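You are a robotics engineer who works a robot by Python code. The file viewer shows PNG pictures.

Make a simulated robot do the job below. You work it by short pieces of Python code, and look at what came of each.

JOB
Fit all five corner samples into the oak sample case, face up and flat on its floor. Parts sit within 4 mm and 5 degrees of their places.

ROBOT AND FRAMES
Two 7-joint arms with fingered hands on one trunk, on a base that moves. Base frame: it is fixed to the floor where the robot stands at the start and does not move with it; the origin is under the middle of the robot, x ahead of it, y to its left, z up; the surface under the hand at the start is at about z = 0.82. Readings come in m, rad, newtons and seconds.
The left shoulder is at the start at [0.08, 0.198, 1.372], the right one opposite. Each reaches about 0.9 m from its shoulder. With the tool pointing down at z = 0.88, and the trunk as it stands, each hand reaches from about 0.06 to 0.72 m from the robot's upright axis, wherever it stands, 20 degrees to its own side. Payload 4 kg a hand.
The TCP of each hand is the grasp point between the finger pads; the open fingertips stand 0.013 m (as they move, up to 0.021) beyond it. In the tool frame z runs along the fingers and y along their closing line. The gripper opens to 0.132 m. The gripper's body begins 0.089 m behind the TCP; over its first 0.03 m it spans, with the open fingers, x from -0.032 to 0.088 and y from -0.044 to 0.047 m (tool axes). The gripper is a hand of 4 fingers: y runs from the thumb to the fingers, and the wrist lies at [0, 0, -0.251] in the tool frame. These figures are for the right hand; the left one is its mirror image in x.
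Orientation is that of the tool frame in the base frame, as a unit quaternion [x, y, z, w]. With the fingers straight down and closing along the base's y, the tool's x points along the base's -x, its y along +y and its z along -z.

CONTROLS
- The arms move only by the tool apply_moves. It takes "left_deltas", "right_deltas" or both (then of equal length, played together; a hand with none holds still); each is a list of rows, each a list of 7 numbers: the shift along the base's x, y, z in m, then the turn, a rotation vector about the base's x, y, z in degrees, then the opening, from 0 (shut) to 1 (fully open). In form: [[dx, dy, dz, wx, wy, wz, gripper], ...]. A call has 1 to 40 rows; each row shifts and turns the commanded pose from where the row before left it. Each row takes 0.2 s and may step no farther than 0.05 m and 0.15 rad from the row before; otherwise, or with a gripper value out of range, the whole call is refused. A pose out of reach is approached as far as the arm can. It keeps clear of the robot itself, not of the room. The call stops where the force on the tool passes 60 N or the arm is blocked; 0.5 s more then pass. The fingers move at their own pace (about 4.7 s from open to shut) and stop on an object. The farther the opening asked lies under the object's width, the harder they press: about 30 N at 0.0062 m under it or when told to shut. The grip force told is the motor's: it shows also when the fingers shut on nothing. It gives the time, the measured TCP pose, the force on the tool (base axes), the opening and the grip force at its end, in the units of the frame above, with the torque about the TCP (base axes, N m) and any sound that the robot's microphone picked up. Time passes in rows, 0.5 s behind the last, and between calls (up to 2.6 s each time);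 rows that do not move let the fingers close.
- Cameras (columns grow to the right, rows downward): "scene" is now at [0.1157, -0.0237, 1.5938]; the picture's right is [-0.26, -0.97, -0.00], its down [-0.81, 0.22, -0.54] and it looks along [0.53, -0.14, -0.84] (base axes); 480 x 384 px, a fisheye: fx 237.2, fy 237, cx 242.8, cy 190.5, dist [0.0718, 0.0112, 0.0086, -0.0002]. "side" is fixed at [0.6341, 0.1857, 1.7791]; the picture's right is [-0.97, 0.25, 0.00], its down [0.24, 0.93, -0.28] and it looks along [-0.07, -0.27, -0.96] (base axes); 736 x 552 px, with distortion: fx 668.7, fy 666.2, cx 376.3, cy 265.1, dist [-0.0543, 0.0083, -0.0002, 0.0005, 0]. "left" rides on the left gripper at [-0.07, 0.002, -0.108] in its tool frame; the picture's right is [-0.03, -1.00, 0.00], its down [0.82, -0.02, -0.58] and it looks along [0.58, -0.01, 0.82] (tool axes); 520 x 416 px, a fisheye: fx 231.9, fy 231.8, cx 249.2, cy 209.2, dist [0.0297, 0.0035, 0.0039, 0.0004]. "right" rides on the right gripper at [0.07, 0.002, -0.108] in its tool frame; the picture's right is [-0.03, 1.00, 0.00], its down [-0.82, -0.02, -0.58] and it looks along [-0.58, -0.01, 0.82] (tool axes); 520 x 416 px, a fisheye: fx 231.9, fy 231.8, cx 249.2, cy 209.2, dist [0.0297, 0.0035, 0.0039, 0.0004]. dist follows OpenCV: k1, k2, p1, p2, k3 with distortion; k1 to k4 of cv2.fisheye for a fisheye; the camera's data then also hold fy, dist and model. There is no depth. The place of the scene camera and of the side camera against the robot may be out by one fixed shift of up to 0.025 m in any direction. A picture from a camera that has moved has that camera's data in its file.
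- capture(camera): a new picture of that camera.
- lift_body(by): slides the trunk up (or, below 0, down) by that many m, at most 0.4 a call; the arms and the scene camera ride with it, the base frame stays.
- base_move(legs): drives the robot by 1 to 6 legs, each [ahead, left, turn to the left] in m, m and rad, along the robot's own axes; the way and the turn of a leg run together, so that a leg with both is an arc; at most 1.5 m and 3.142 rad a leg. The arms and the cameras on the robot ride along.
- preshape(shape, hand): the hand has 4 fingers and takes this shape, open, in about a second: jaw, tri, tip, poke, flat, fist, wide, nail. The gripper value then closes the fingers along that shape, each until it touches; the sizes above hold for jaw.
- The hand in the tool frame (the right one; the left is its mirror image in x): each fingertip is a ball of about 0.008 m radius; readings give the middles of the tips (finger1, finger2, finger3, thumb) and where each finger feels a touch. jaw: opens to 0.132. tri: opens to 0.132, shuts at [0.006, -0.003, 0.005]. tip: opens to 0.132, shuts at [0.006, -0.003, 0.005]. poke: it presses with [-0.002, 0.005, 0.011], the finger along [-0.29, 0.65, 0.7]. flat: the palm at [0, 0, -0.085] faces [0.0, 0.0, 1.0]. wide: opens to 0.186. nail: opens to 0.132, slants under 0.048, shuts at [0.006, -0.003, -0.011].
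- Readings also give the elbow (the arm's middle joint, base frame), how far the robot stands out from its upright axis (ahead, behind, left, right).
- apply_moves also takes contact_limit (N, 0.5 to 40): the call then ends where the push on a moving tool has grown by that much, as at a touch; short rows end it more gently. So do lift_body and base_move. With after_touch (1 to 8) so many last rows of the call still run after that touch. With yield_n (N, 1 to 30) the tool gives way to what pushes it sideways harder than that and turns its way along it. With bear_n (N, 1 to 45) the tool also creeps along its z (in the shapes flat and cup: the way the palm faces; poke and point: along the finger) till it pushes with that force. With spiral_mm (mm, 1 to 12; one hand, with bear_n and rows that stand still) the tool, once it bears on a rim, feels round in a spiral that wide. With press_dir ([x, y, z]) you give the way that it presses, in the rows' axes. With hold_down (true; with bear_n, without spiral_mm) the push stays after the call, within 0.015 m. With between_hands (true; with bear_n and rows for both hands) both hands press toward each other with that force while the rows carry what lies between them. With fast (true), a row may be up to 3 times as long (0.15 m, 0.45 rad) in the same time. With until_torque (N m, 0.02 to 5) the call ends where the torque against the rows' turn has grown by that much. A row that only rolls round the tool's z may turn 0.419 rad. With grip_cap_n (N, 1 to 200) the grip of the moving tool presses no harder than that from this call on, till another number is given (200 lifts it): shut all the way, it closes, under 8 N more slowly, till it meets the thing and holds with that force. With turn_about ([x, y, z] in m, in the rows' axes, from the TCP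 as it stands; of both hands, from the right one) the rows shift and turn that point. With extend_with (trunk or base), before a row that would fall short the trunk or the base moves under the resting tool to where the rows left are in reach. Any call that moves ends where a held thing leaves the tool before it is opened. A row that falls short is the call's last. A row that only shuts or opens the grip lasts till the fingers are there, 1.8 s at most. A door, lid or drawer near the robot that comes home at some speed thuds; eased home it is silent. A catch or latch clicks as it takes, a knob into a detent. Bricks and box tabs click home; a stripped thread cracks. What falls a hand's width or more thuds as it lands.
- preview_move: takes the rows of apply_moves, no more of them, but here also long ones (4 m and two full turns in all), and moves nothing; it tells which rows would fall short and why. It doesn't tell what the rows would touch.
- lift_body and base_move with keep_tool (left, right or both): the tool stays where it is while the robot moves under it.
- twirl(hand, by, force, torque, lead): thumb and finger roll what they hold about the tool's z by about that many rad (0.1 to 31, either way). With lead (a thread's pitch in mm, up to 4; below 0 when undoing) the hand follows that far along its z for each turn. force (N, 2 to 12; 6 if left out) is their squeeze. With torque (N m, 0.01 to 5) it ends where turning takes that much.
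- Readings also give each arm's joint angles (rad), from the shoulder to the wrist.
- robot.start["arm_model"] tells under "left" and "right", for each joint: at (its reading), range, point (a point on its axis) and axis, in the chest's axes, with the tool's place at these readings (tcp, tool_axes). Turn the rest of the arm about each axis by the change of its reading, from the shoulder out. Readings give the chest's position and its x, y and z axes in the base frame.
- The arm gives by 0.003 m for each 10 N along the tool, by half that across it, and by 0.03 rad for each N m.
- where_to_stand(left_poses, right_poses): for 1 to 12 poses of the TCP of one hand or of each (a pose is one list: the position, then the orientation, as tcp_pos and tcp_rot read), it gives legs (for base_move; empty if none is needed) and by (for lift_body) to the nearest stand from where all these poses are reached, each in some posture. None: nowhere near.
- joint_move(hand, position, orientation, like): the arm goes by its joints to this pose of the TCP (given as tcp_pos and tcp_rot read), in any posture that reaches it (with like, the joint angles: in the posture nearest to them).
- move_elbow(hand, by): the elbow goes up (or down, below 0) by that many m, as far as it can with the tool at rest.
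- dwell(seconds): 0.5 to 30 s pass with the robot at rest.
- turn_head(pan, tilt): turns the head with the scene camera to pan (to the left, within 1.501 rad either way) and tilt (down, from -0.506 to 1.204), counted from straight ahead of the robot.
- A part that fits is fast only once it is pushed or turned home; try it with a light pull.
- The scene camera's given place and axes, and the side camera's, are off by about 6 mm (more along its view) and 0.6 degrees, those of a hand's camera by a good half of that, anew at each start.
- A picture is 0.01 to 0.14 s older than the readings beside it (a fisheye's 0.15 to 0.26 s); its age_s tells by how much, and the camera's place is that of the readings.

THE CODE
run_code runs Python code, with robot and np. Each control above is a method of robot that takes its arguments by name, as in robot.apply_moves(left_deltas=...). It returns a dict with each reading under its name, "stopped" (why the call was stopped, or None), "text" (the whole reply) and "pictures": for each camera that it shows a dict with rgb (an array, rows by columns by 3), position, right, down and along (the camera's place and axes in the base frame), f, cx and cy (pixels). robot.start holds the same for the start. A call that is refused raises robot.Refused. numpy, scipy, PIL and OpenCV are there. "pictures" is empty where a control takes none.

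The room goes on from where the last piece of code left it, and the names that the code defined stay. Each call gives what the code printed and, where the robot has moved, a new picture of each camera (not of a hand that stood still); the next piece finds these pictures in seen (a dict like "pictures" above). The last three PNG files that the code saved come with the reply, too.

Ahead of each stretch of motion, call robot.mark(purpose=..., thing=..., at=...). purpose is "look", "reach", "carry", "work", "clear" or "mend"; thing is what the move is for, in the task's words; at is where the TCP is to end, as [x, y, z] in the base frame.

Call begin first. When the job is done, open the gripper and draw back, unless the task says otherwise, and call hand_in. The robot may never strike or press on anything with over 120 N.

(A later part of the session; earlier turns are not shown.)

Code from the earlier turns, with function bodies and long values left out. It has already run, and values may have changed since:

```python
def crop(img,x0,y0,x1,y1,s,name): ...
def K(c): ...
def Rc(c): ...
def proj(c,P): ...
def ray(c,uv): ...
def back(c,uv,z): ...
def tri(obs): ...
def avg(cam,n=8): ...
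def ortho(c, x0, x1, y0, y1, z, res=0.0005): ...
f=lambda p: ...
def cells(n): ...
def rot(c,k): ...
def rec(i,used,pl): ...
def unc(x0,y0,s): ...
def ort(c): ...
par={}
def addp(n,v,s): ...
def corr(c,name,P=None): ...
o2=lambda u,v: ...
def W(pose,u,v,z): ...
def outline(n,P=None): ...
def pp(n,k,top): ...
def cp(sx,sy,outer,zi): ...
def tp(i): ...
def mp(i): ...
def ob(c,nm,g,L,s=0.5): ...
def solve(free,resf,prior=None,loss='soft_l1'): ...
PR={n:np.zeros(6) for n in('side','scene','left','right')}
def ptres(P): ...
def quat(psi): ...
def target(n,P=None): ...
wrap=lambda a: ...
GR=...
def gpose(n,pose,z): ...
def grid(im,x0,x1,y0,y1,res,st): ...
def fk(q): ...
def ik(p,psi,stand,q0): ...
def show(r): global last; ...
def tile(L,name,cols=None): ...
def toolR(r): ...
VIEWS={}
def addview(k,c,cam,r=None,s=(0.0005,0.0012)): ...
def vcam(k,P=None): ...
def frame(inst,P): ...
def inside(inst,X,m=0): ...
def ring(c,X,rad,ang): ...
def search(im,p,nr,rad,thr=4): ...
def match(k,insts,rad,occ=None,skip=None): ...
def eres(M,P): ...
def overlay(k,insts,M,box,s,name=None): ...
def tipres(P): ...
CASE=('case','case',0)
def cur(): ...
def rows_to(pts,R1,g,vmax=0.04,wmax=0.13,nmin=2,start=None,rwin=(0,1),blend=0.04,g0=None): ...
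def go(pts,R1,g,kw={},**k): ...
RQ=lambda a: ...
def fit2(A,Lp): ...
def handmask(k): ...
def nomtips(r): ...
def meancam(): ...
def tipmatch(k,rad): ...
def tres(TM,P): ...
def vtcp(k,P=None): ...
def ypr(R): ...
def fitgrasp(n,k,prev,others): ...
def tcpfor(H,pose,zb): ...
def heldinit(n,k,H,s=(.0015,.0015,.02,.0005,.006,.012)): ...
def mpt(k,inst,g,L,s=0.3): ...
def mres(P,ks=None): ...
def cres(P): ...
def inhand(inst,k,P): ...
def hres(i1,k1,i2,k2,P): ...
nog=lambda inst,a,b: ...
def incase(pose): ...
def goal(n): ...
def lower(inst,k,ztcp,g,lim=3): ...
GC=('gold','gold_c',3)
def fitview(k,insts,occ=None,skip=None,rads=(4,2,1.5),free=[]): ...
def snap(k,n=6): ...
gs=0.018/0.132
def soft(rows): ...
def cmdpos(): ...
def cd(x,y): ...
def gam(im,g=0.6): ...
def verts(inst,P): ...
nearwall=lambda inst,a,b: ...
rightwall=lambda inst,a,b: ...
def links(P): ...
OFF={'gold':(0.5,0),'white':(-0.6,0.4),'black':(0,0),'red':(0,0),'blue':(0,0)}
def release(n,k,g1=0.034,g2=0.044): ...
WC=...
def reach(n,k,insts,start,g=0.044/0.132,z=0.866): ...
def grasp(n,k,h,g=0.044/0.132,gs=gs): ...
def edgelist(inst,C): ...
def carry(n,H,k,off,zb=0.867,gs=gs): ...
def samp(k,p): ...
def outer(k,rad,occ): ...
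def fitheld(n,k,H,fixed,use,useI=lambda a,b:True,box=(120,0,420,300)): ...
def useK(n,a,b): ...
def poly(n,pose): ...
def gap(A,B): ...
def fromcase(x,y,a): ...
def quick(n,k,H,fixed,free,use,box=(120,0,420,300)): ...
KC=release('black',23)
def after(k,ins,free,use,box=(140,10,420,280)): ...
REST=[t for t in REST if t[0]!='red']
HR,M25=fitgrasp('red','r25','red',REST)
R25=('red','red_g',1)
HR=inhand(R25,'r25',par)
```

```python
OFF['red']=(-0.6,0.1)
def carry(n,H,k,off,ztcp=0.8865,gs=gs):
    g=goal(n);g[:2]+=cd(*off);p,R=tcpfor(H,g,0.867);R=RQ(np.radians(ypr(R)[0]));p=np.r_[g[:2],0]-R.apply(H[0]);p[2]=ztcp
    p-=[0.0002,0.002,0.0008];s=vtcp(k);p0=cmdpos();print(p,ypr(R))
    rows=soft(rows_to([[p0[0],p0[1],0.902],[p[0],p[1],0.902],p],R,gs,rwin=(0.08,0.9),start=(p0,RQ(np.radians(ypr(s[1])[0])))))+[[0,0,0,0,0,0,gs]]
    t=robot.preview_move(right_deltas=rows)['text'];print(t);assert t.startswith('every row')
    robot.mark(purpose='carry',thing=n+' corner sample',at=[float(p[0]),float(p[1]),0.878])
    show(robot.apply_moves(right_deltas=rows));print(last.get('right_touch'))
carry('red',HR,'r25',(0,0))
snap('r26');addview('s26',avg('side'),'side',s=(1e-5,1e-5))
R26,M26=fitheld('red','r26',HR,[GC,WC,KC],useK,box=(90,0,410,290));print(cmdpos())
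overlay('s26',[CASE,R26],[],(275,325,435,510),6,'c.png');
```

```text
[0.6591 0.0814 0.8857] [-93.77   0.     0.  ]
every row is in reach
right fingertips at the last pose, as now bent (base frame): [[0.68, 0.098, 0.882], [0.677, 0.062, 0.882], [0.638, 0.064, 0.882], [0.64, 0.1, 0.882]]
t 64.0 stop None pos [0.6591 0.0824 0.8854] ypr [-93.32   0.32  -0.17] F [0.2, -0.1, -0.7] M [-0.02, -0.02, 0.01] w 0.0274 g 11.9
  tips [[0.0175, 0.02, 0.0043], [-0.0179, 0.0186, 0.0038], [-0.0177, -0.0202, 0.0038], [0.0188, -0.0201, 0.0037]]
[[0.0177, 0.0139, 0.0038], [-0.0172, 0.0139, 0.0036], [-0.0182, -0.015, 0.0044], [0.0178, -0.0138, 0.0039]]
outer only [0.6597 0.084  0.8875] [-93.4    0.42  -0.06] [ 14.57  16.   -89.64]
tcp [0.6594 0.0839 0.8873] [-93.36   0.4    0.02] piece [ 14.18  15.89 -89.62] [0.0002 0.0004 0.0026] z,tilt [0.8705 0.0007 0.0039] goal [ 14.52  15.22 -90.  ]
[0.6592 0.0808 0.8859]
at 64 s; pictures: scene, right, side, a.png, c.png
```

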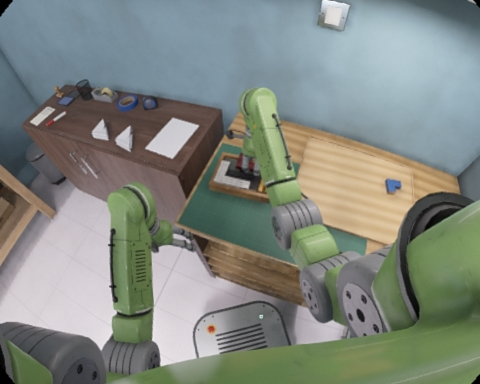

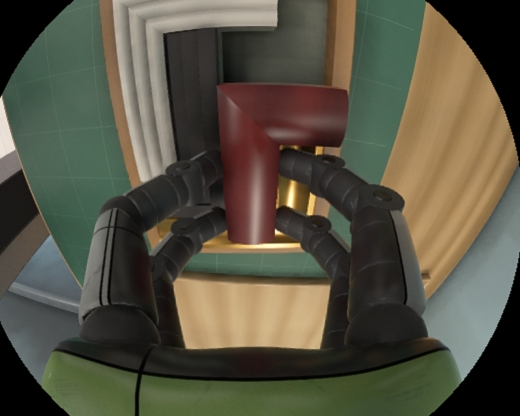

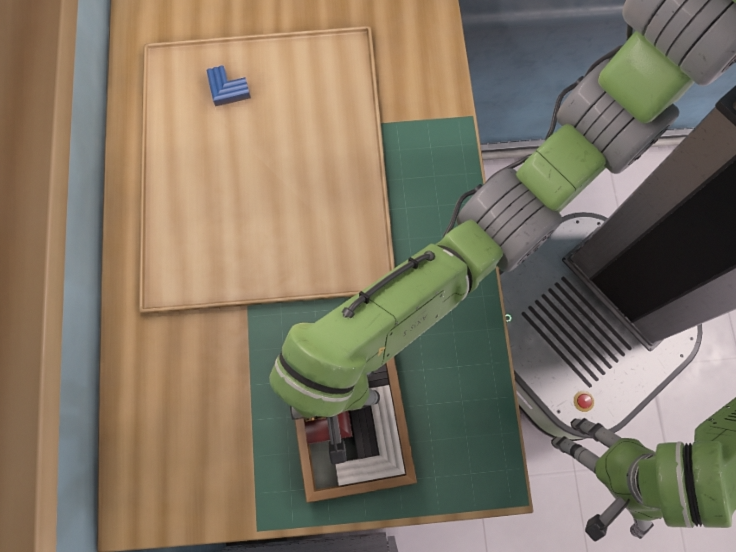

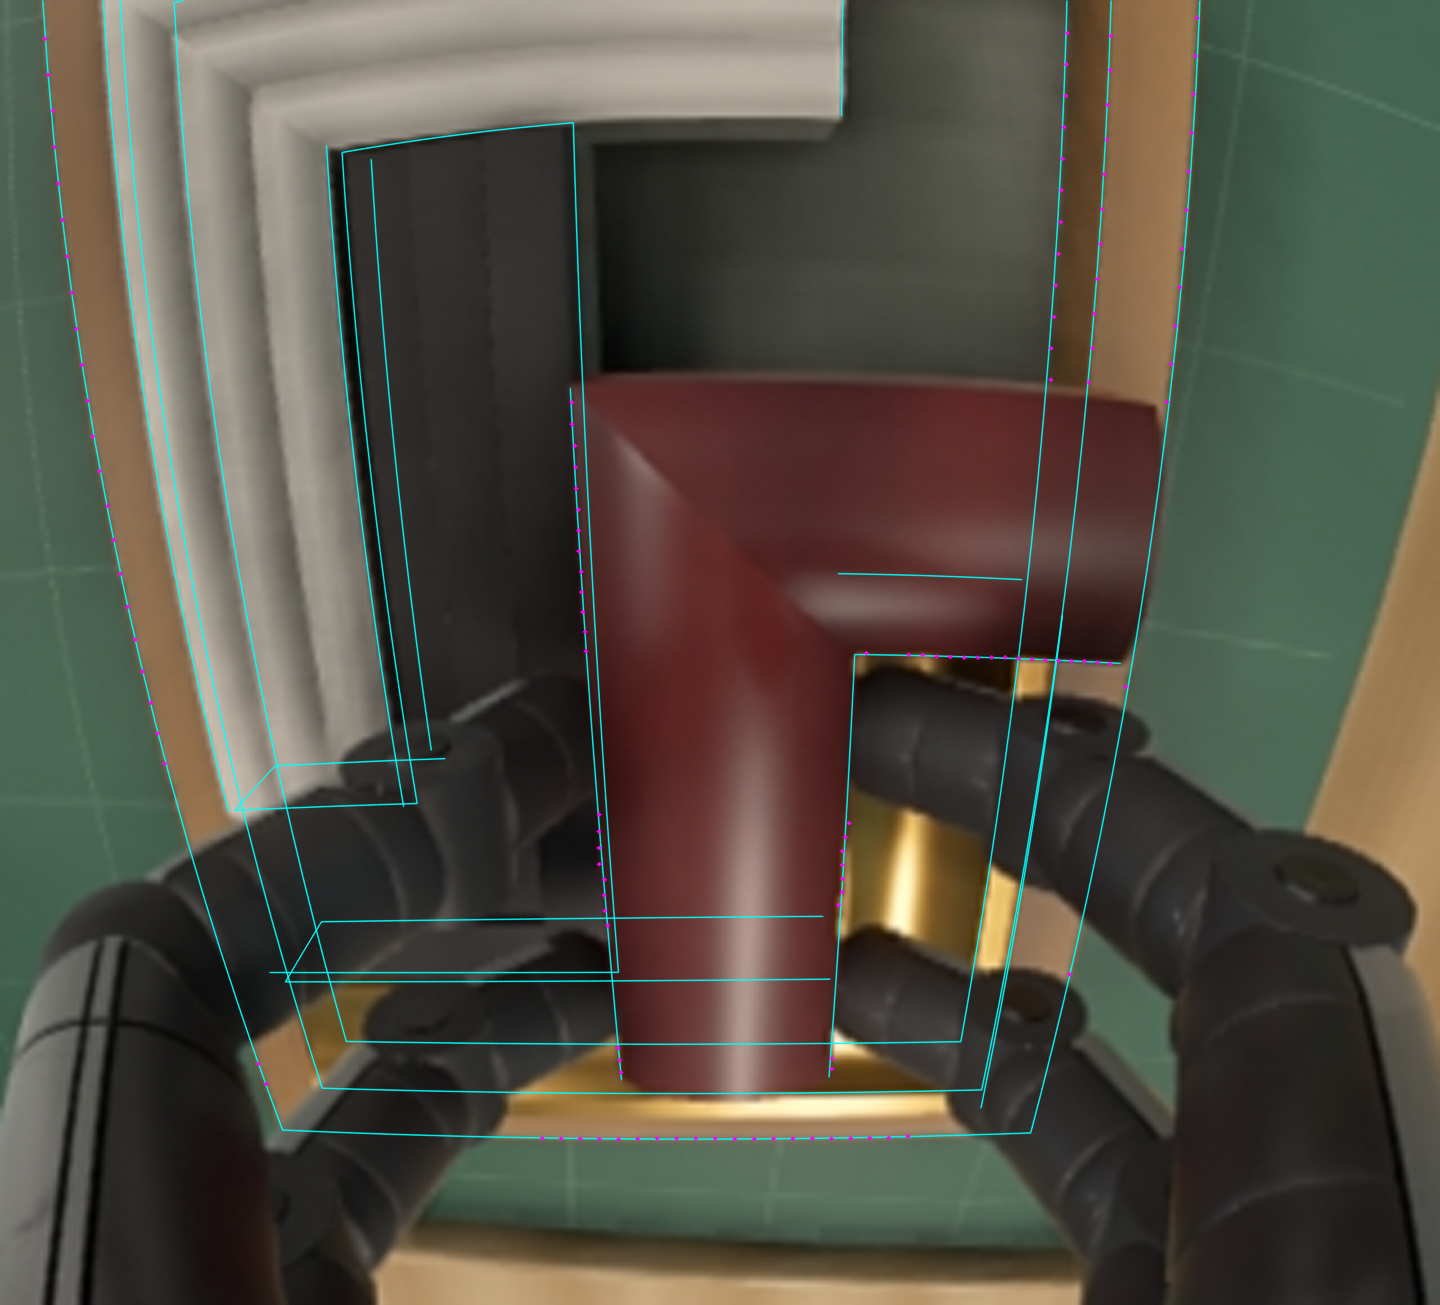

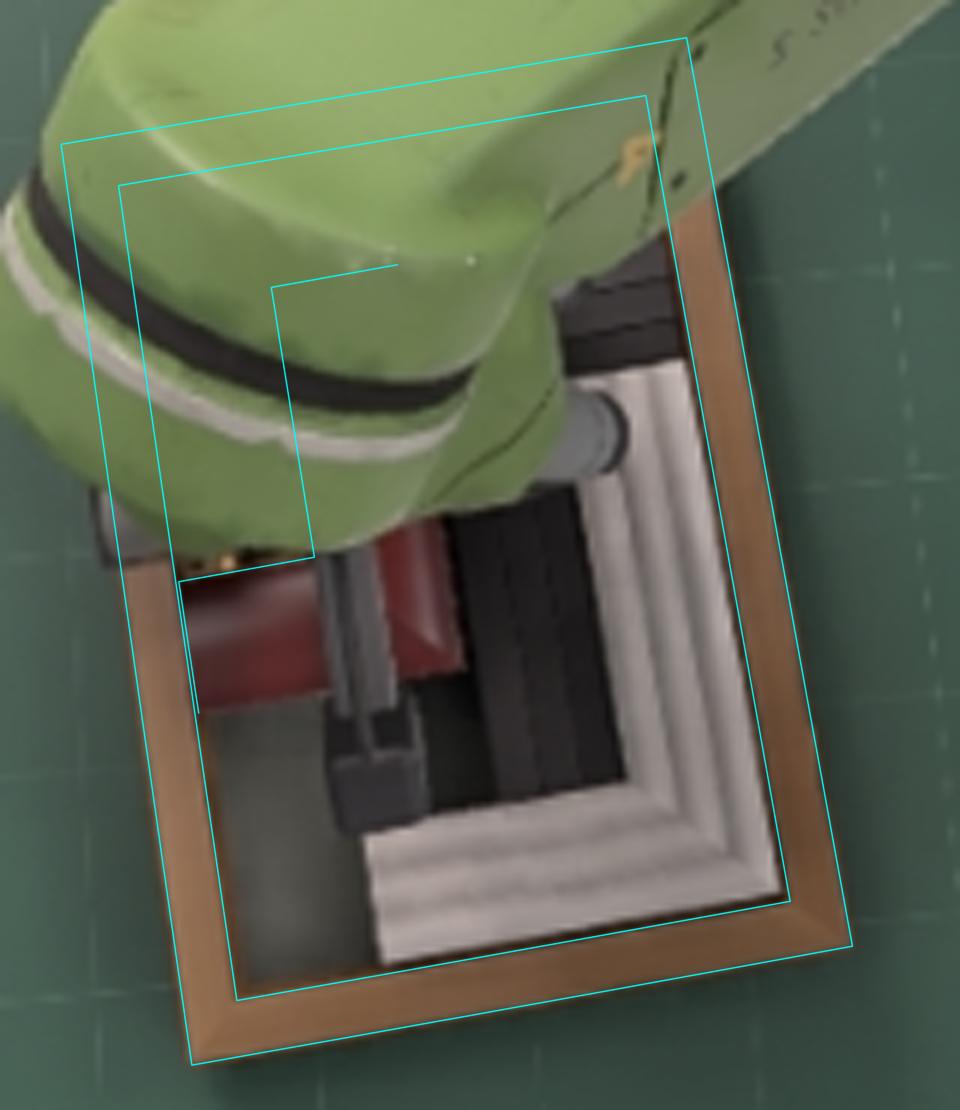

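```python
rows=[[*cd(x,y),-z/1e3,0,0,w,gs] for x,y,z,w in((0,-0.4,1.3,-0.1),(0,0,2.3,0),(0,0,2.2,0),(0,0,1.7,0),(0,0,1.0,0),(0,0,0.4,0))]
r=robot.apply_moves(right_deltas=rows,contact_limit=2.5);show(r)
snap('r27');R27,M27=fitheld('red','r27',HR,[GC,WC,KC],useK,box=(90,0,410,290));print(cmdpos())
d=np.abs(VIEWS['r27']['c']['rgb'].astype(float)-VIEWS['r26']['c']['rgb']).mean(2);crop(np.clip(d*8,0,255).astype(np.uint8),180,50,400,280,3,'b.png')
```

```text
t 65.4 stop None pos [0.659  0.0799 0.8771] ypr [-93.4    0.32  -0.01] F [0.0, 0.3, -0.4] M [0.0, -0.01, -0.01] w 0.0274 g 11.7
  tips [[0.0175, 0.02, 0.0043], [-0.0179, 0.0186, 0.0038], [-0.0177, -0.0202, 0.0038], [0.0188, -0.0201, 0.0037]]
outer only [0.6586 0.082  0.8782] [-93.32   0.42  -0.06] [ 13.58  13.94 -89.55]
tcp [0.6584 0.0829 0.8784] [-93.2    0.22   0.14] piece [ 13.21  14.79 -89.52] [0.0002 0.0002 0.0027] z,tilt [ 0.8616 -0.0017  0.0055] goal [ 14.52  15.22 -90.  ]
[0.6592 0.0805 0.8769]
at 65 s; pictures: scene, right, side, a.png, b.png
```

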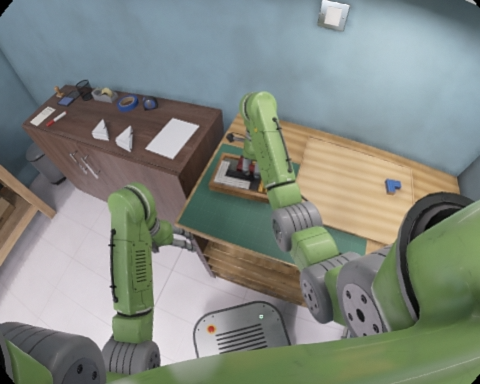

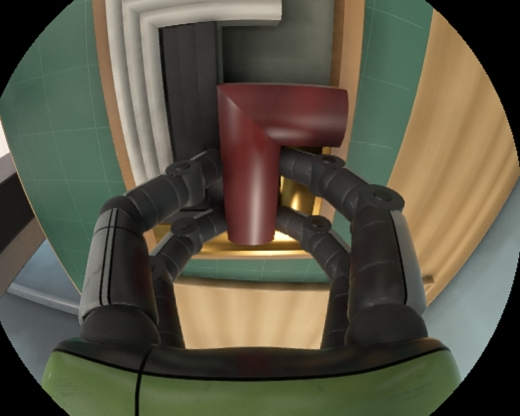

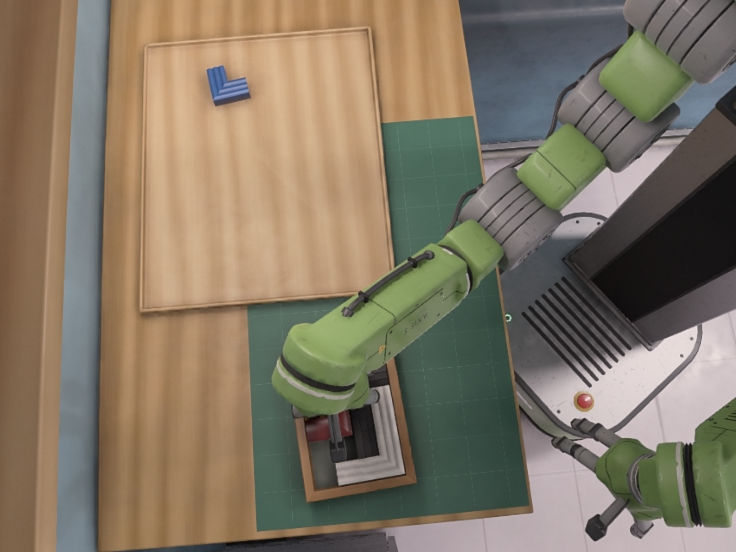

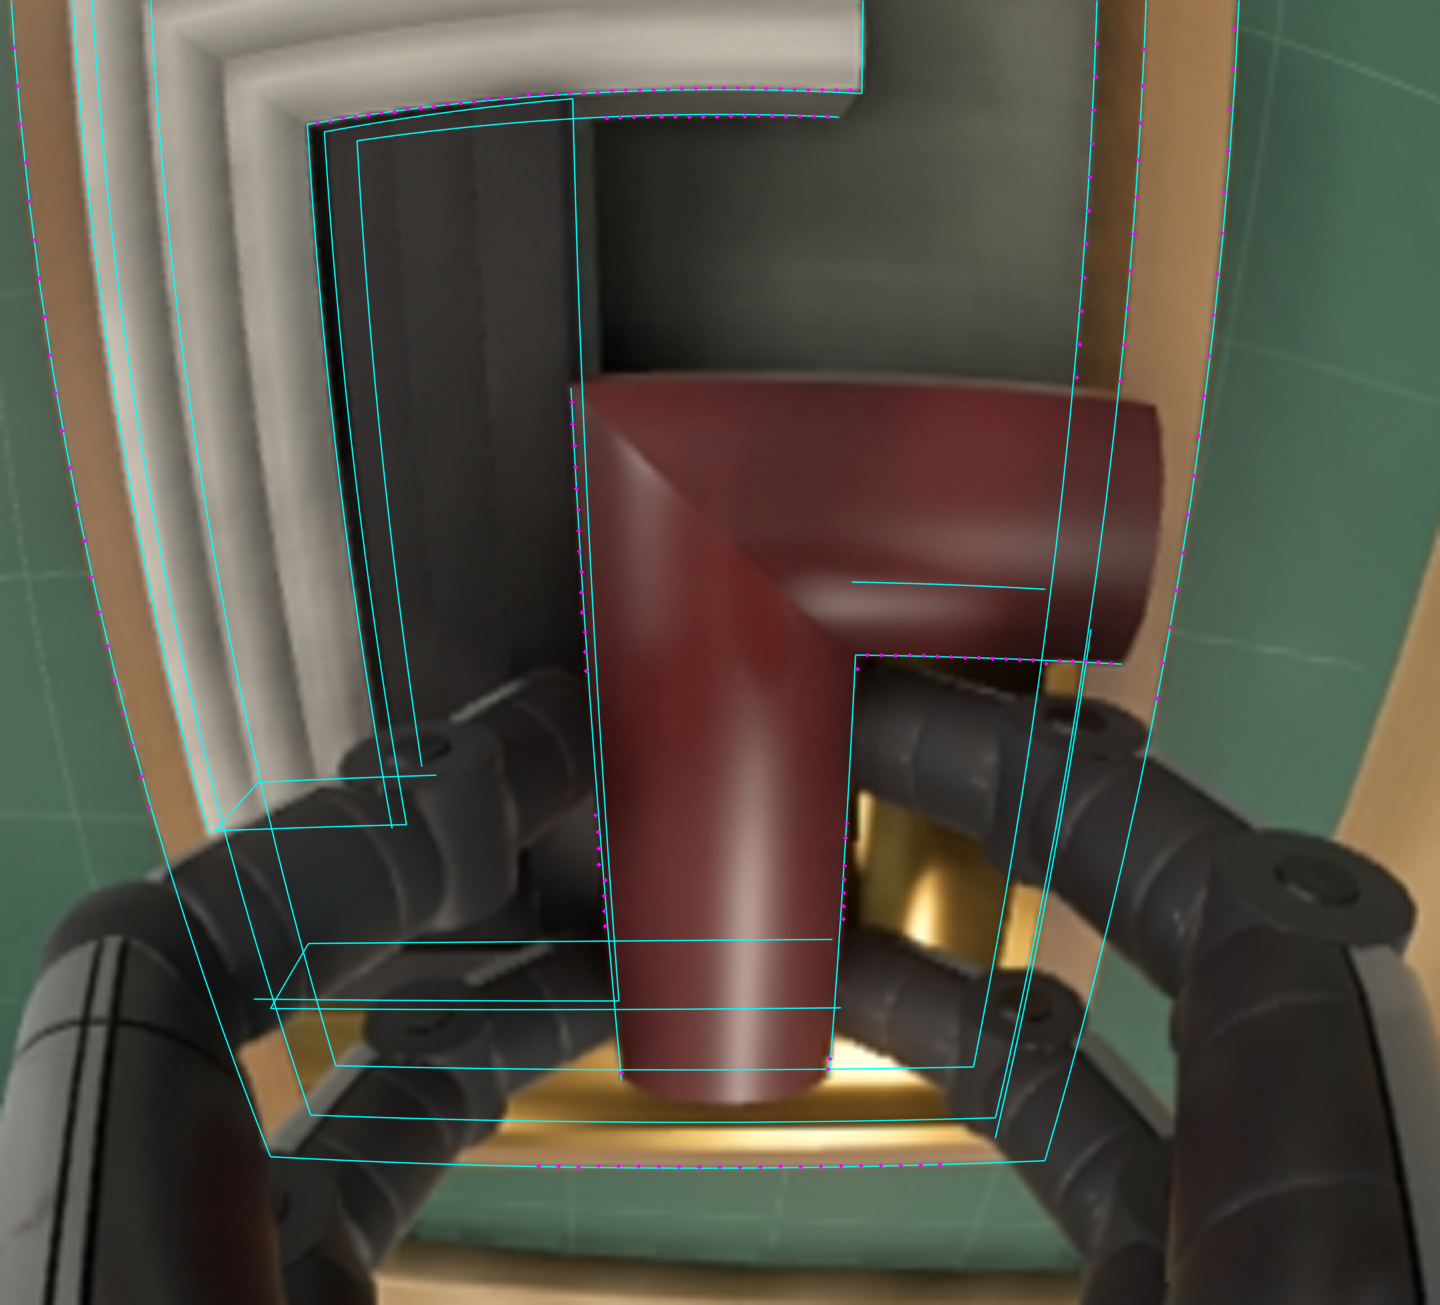

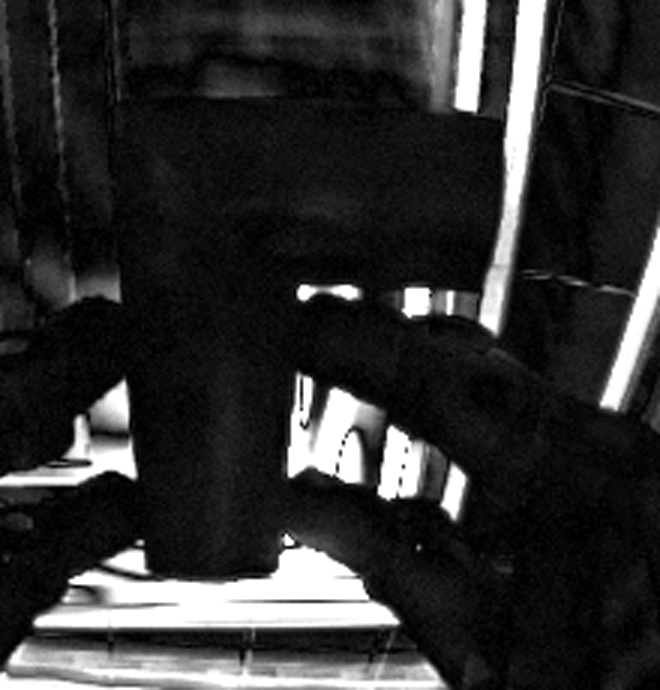

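```python
r=robot.apply_moves(right_deltas=[[*cd(0.7,0.4),-0.0004,0,0,0,gs]]);show(r)
RC=release('red',28)
after('r28',[GC,WC,KC,RC],['red_c'],lambda n,a,b:n=='red',box=(110,0,390,270))
```

```text
t 65.8 stop None pos [0.6603 0.0796 0.8774] ypr [-93.4    0.32  -0.17] F [0.2, -0.1, 0.7] M [0.0, 0.08, -0.01] w 0.0274 g 12.2
  tips [[0.0175, 0.02, 0.0043], [-0.0179, 0.0186, 0.0038], [-0.0177, -0.0202, 0.0038], [0.0188, -0.0201, 0.0037]]
t 67.7 stop None pos [0.6599 0.0804 0.9178] ypr [-93.32   0.32  -0.01] F [-1.2, 0.2, 0.3] M [-0.01, 0.0, 0.03] w 0.0454 g 0.0
  tips [[0.018, 0.0295, 0.0055], [-0.0175, 0.0304, 0.0051], [-0.0184, -0.0311, 0.0051], [0.0177, -0.0306, 0.0053]]
[]
tcp [0.6611 0.0819 0.9161] [-93.36   0.25   0.03] [('red_c', array([ 14.98,  13.29, -89.34]))]
at 68 s; pictures: scene, right, side, a.png, b.png
```

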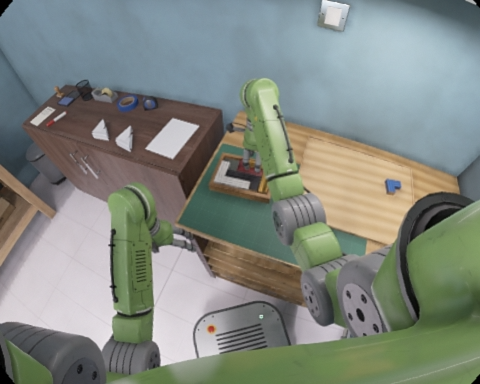

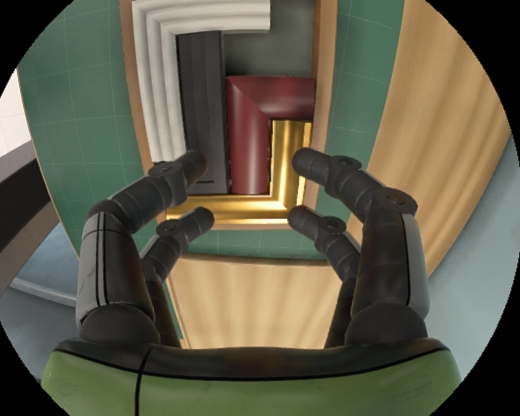

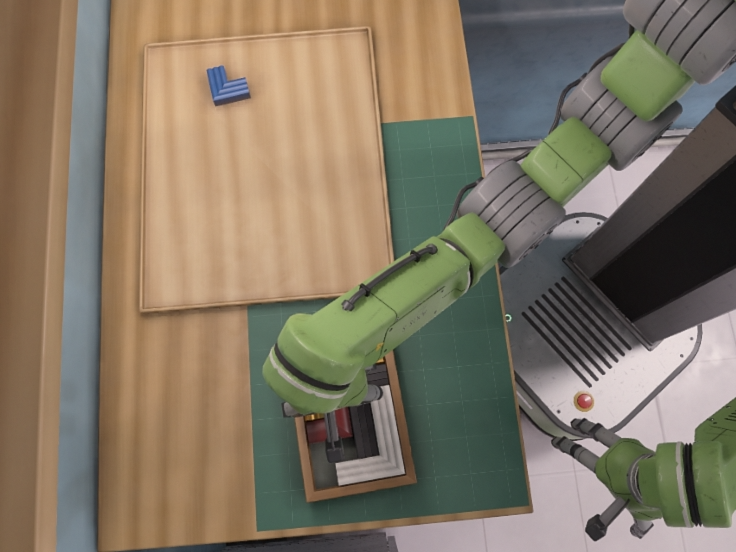

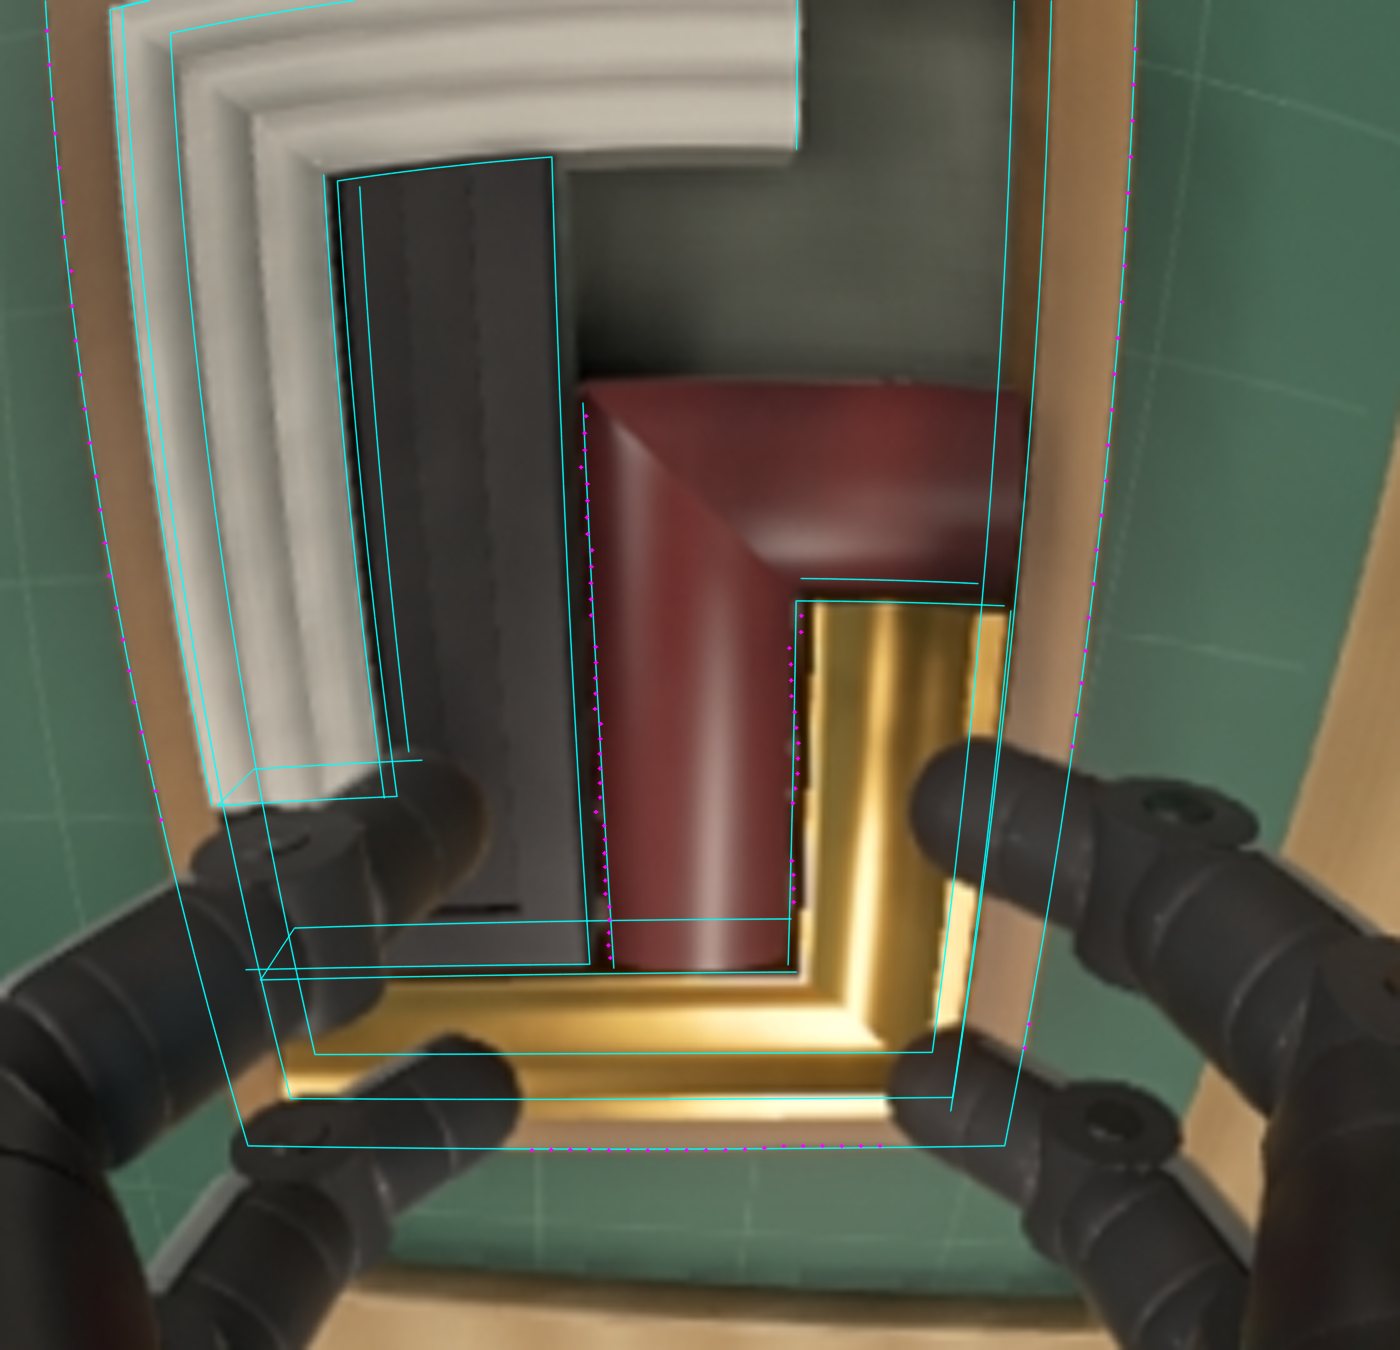

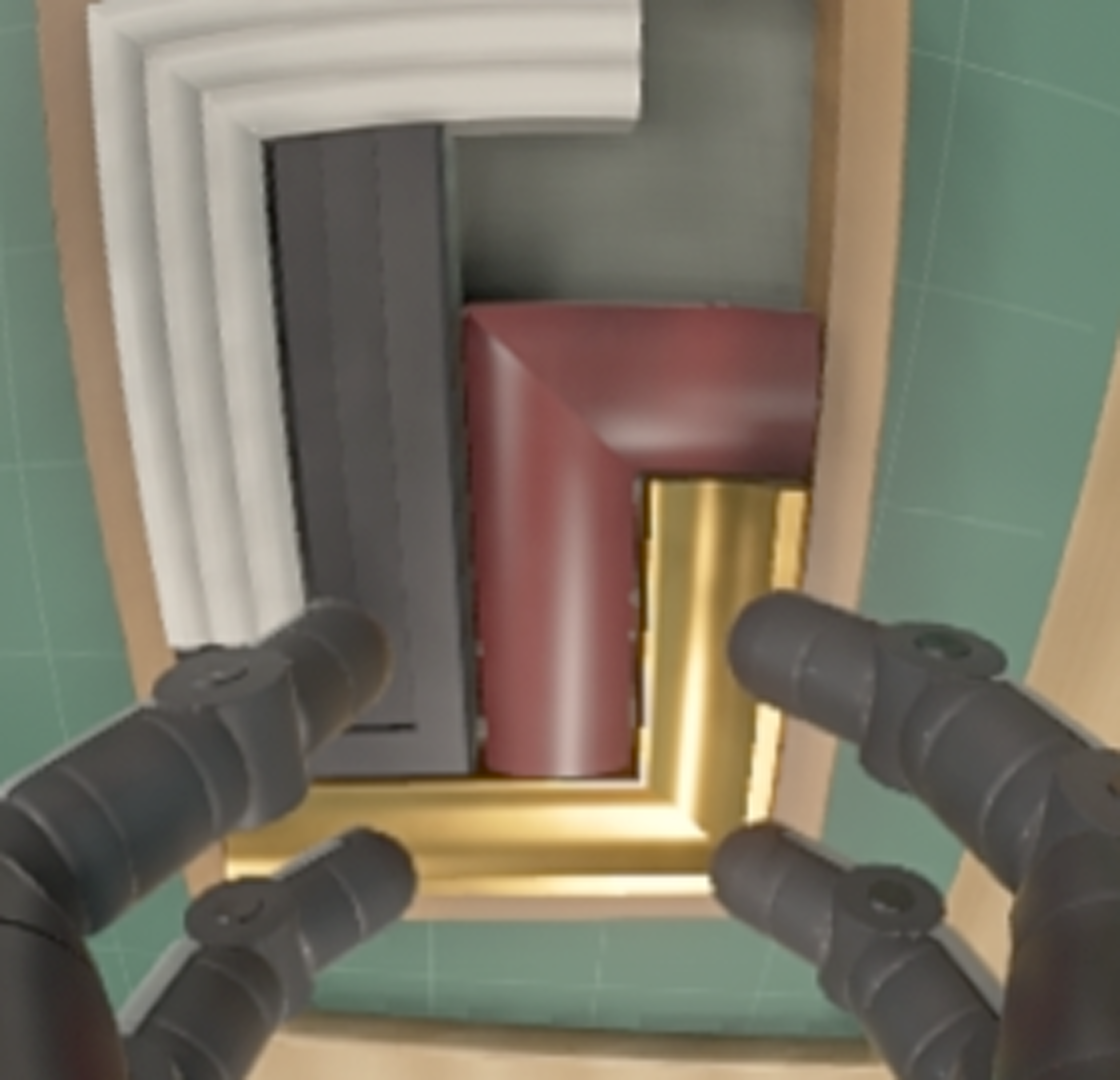

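```python
GR['blue']=(0.0151,0.0151,np.pi/4+np.pi)
reach('blue','r29',REST,(cmdpos(),RQ(np.radians(-93.36))),g=0.070/0.132,z=0.868)
addview('s29',avg('side',10),'side',s=(1e-5,1e-5));crop(gam(VIEWS['s29']['c']['rgb'],0.8),275,325,435,510,7,'c.png')
```

```text
every row is in reach
right fingertips at the last pose, as now bent (base frame): [[0.681, -0.437, 0.862], [0.705, -0.411, 0.862], [0.749, -0.453, 0.862], [0.723, -0.478, 0.862]]
t 74.6 stop None pos [ 0.7135 -0.4431  0.8668] ypr [45.54  0.21  0.09] F [-0.2, 0.1, -0.6] M [0.0, 0.02, 0.01] w 0.0694 g 0.1
  tips [[0.0184, 0.0428, 0.0056], [-0.0179, 0.0435, 0.0045], [-0.0177, -0.0429, 0.0048], [0.0179, -0.043, 0.0049]]
r29 tcp [ 0.7143 -0.4452  0.8668] [45.5   0.09  0.22] dv [-0.0013 -0.0005  0.     -0.0003  0.0025  0.0026]
aim [ 0.7136 -0.4452  0.868 ] 45.818290843956575 cmd [ 0.7142 -0.4447  0.8669]
at 75 s; pictures: scene, right, side, a.png, c.png
```

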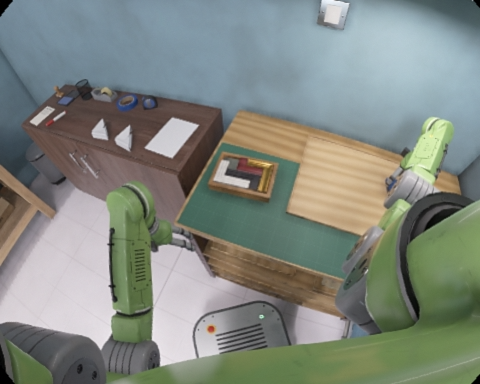

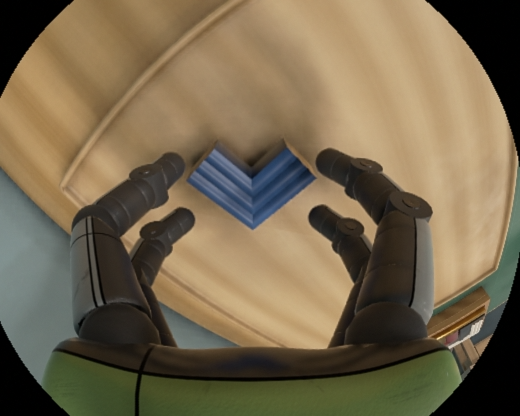

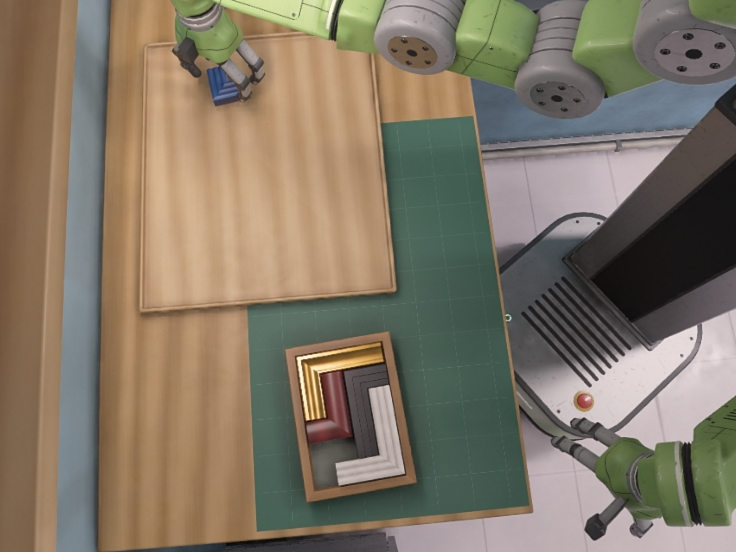

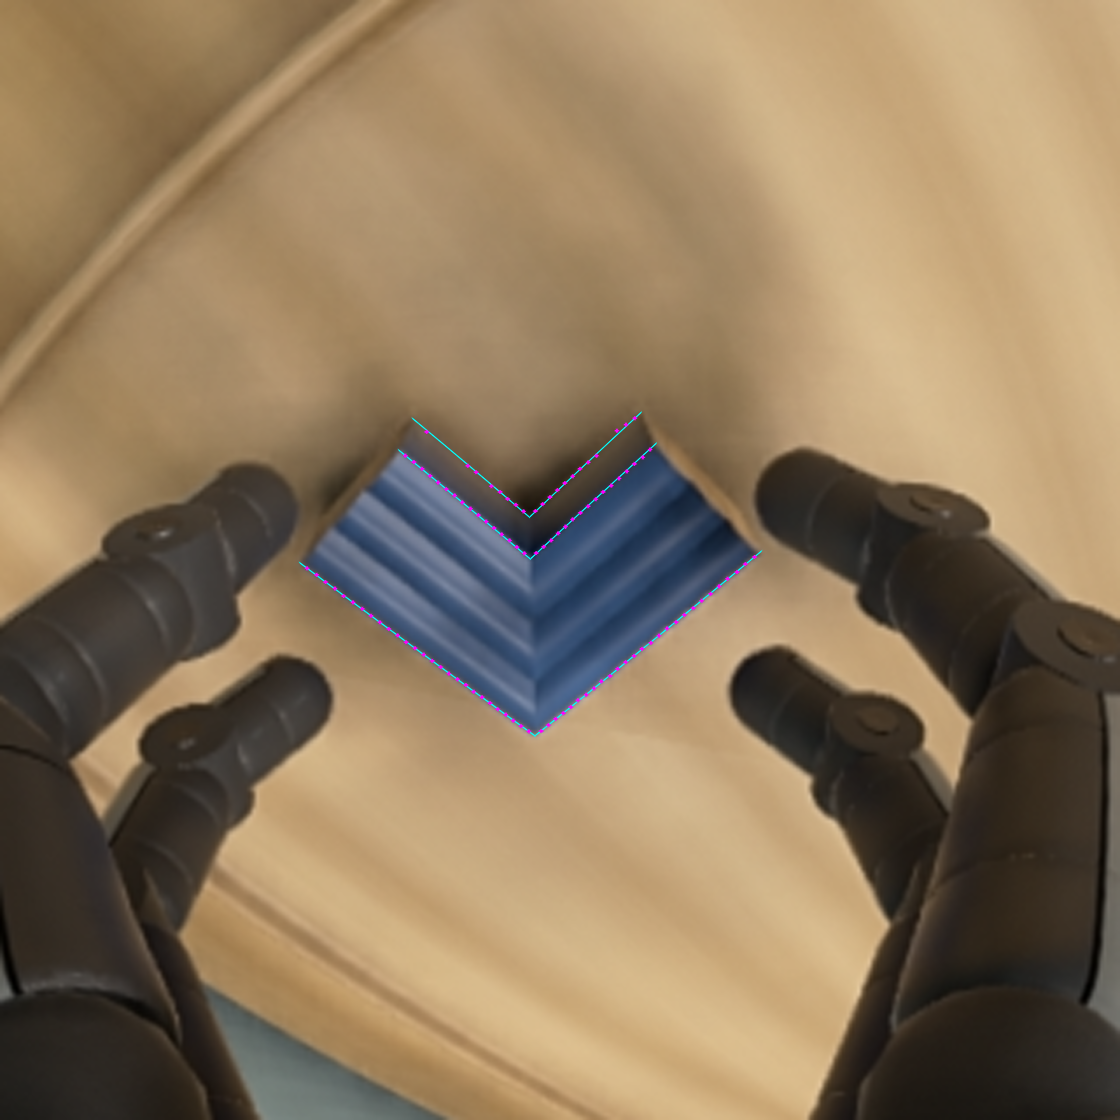

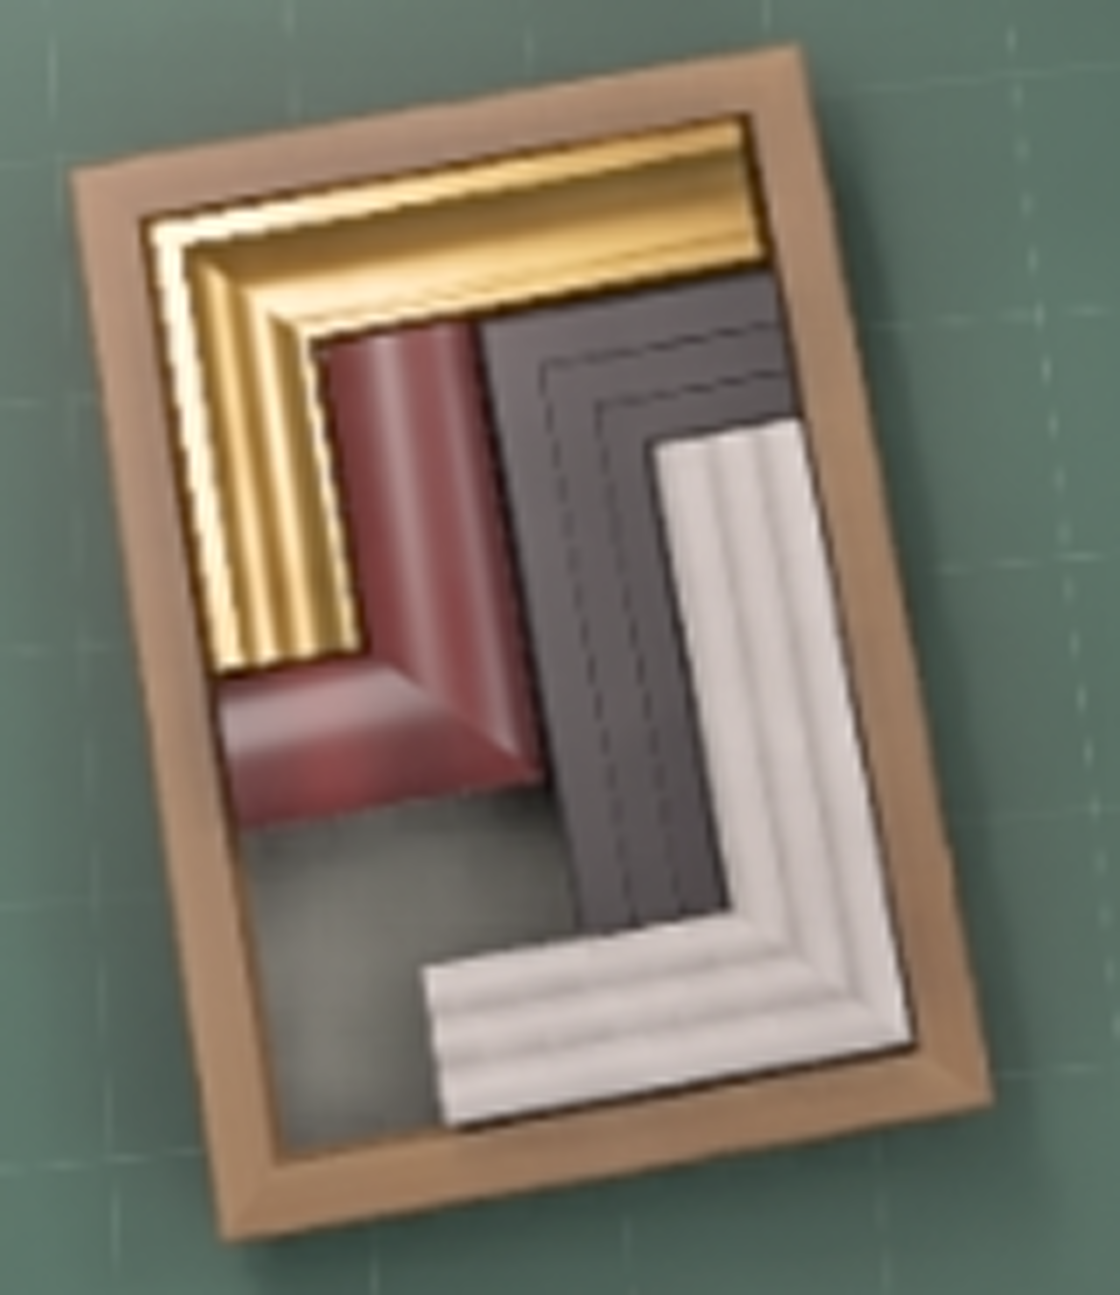

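```python
gb=0.034/0.132
grasp('blue','r29',0.0207,g=0.070/0.132,gs=gb)
snap('r30')
HB,M30=fitgrasp('blue','r30','blue',[]);print(cmdpos())
mpt('s29',RC,unc(275,325,7),[(('O',1),545,782),(('SO',1),236,833),(('SI',1),216,685)],0.4)
mpt('r28',RC,unc(110,0,4),[(('O',1),464,308),(('SO',1),816,312),(('I',1),637,473)])
solve(['red_c'],lambda P:mres(P,('r28','s29')));print(incase(par['red_c']),mres(par,('r28','s29')).round(1))
for x in(44,44.5,45):
  for y in(45.2,45.7,46.2): print(x,y,[gap(poly('blue',fromcase(x,y,90)),poly(n,par[n+'_c'])) for n in('white','black','red')])
```

```text
t 77.1 stop None pos [ 0.7143 -0.4439  0.8484] ypr [45.54  0.21  0.09] F [0.5, -0.8, -0.2] M [-0.02, -0.01, 0.03] w 0.0462 g 11.4
  tips [[0.0186, 0.0302, 0.0047], [-0.0165, 0.0308, 0.0046], [-0.0177, -0.0303, 0.0039], [0.0193, -0.0308, 0.005]]
[[0.0145, 0.0265, 0.0048], [-0.0144, 0.027, 0.0054], [-0.0147, -0.0266, 0.0041], [0.0159, -0.0278, 0.0052]]
tcp [ 0.7152 -0.444   0.8473] [45.5   0.14  0.16] piece [ 0.7303 -0.429   3.1289] in hand [-0.0213 -0.0003  0.0207] [133.7782   0.208    0.0072]
[ 0.7136 -0.4441  0.8473]
[ 14.97  15.51 -89.34] [-0.9 -1.6  2.   0.4  0.8  0.1  1.2  0.6 -0.3  1.  -0.2 -4. ]
44 45.2 [1.29, 1.64, 0.42]
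44 45.7 [1.29, 1.64, 0.92]
44 46.2 [0.79, 1.64, 1.42]
44.5 45.2 [1.79, 2.14, 0.41]
44.5 45.7 [1.29, 2.14, 0.91]
44.5 46.2 [0.79, 2.14, 1.41]
45 45.2 [1.79, 2.64, 0.41]
45 45.7 [1.29, 2.64, 0.91]
45 46.2 [0.79, 2.64, 1.41]
at 77 s; pictures: scene, right, side, b.png
```

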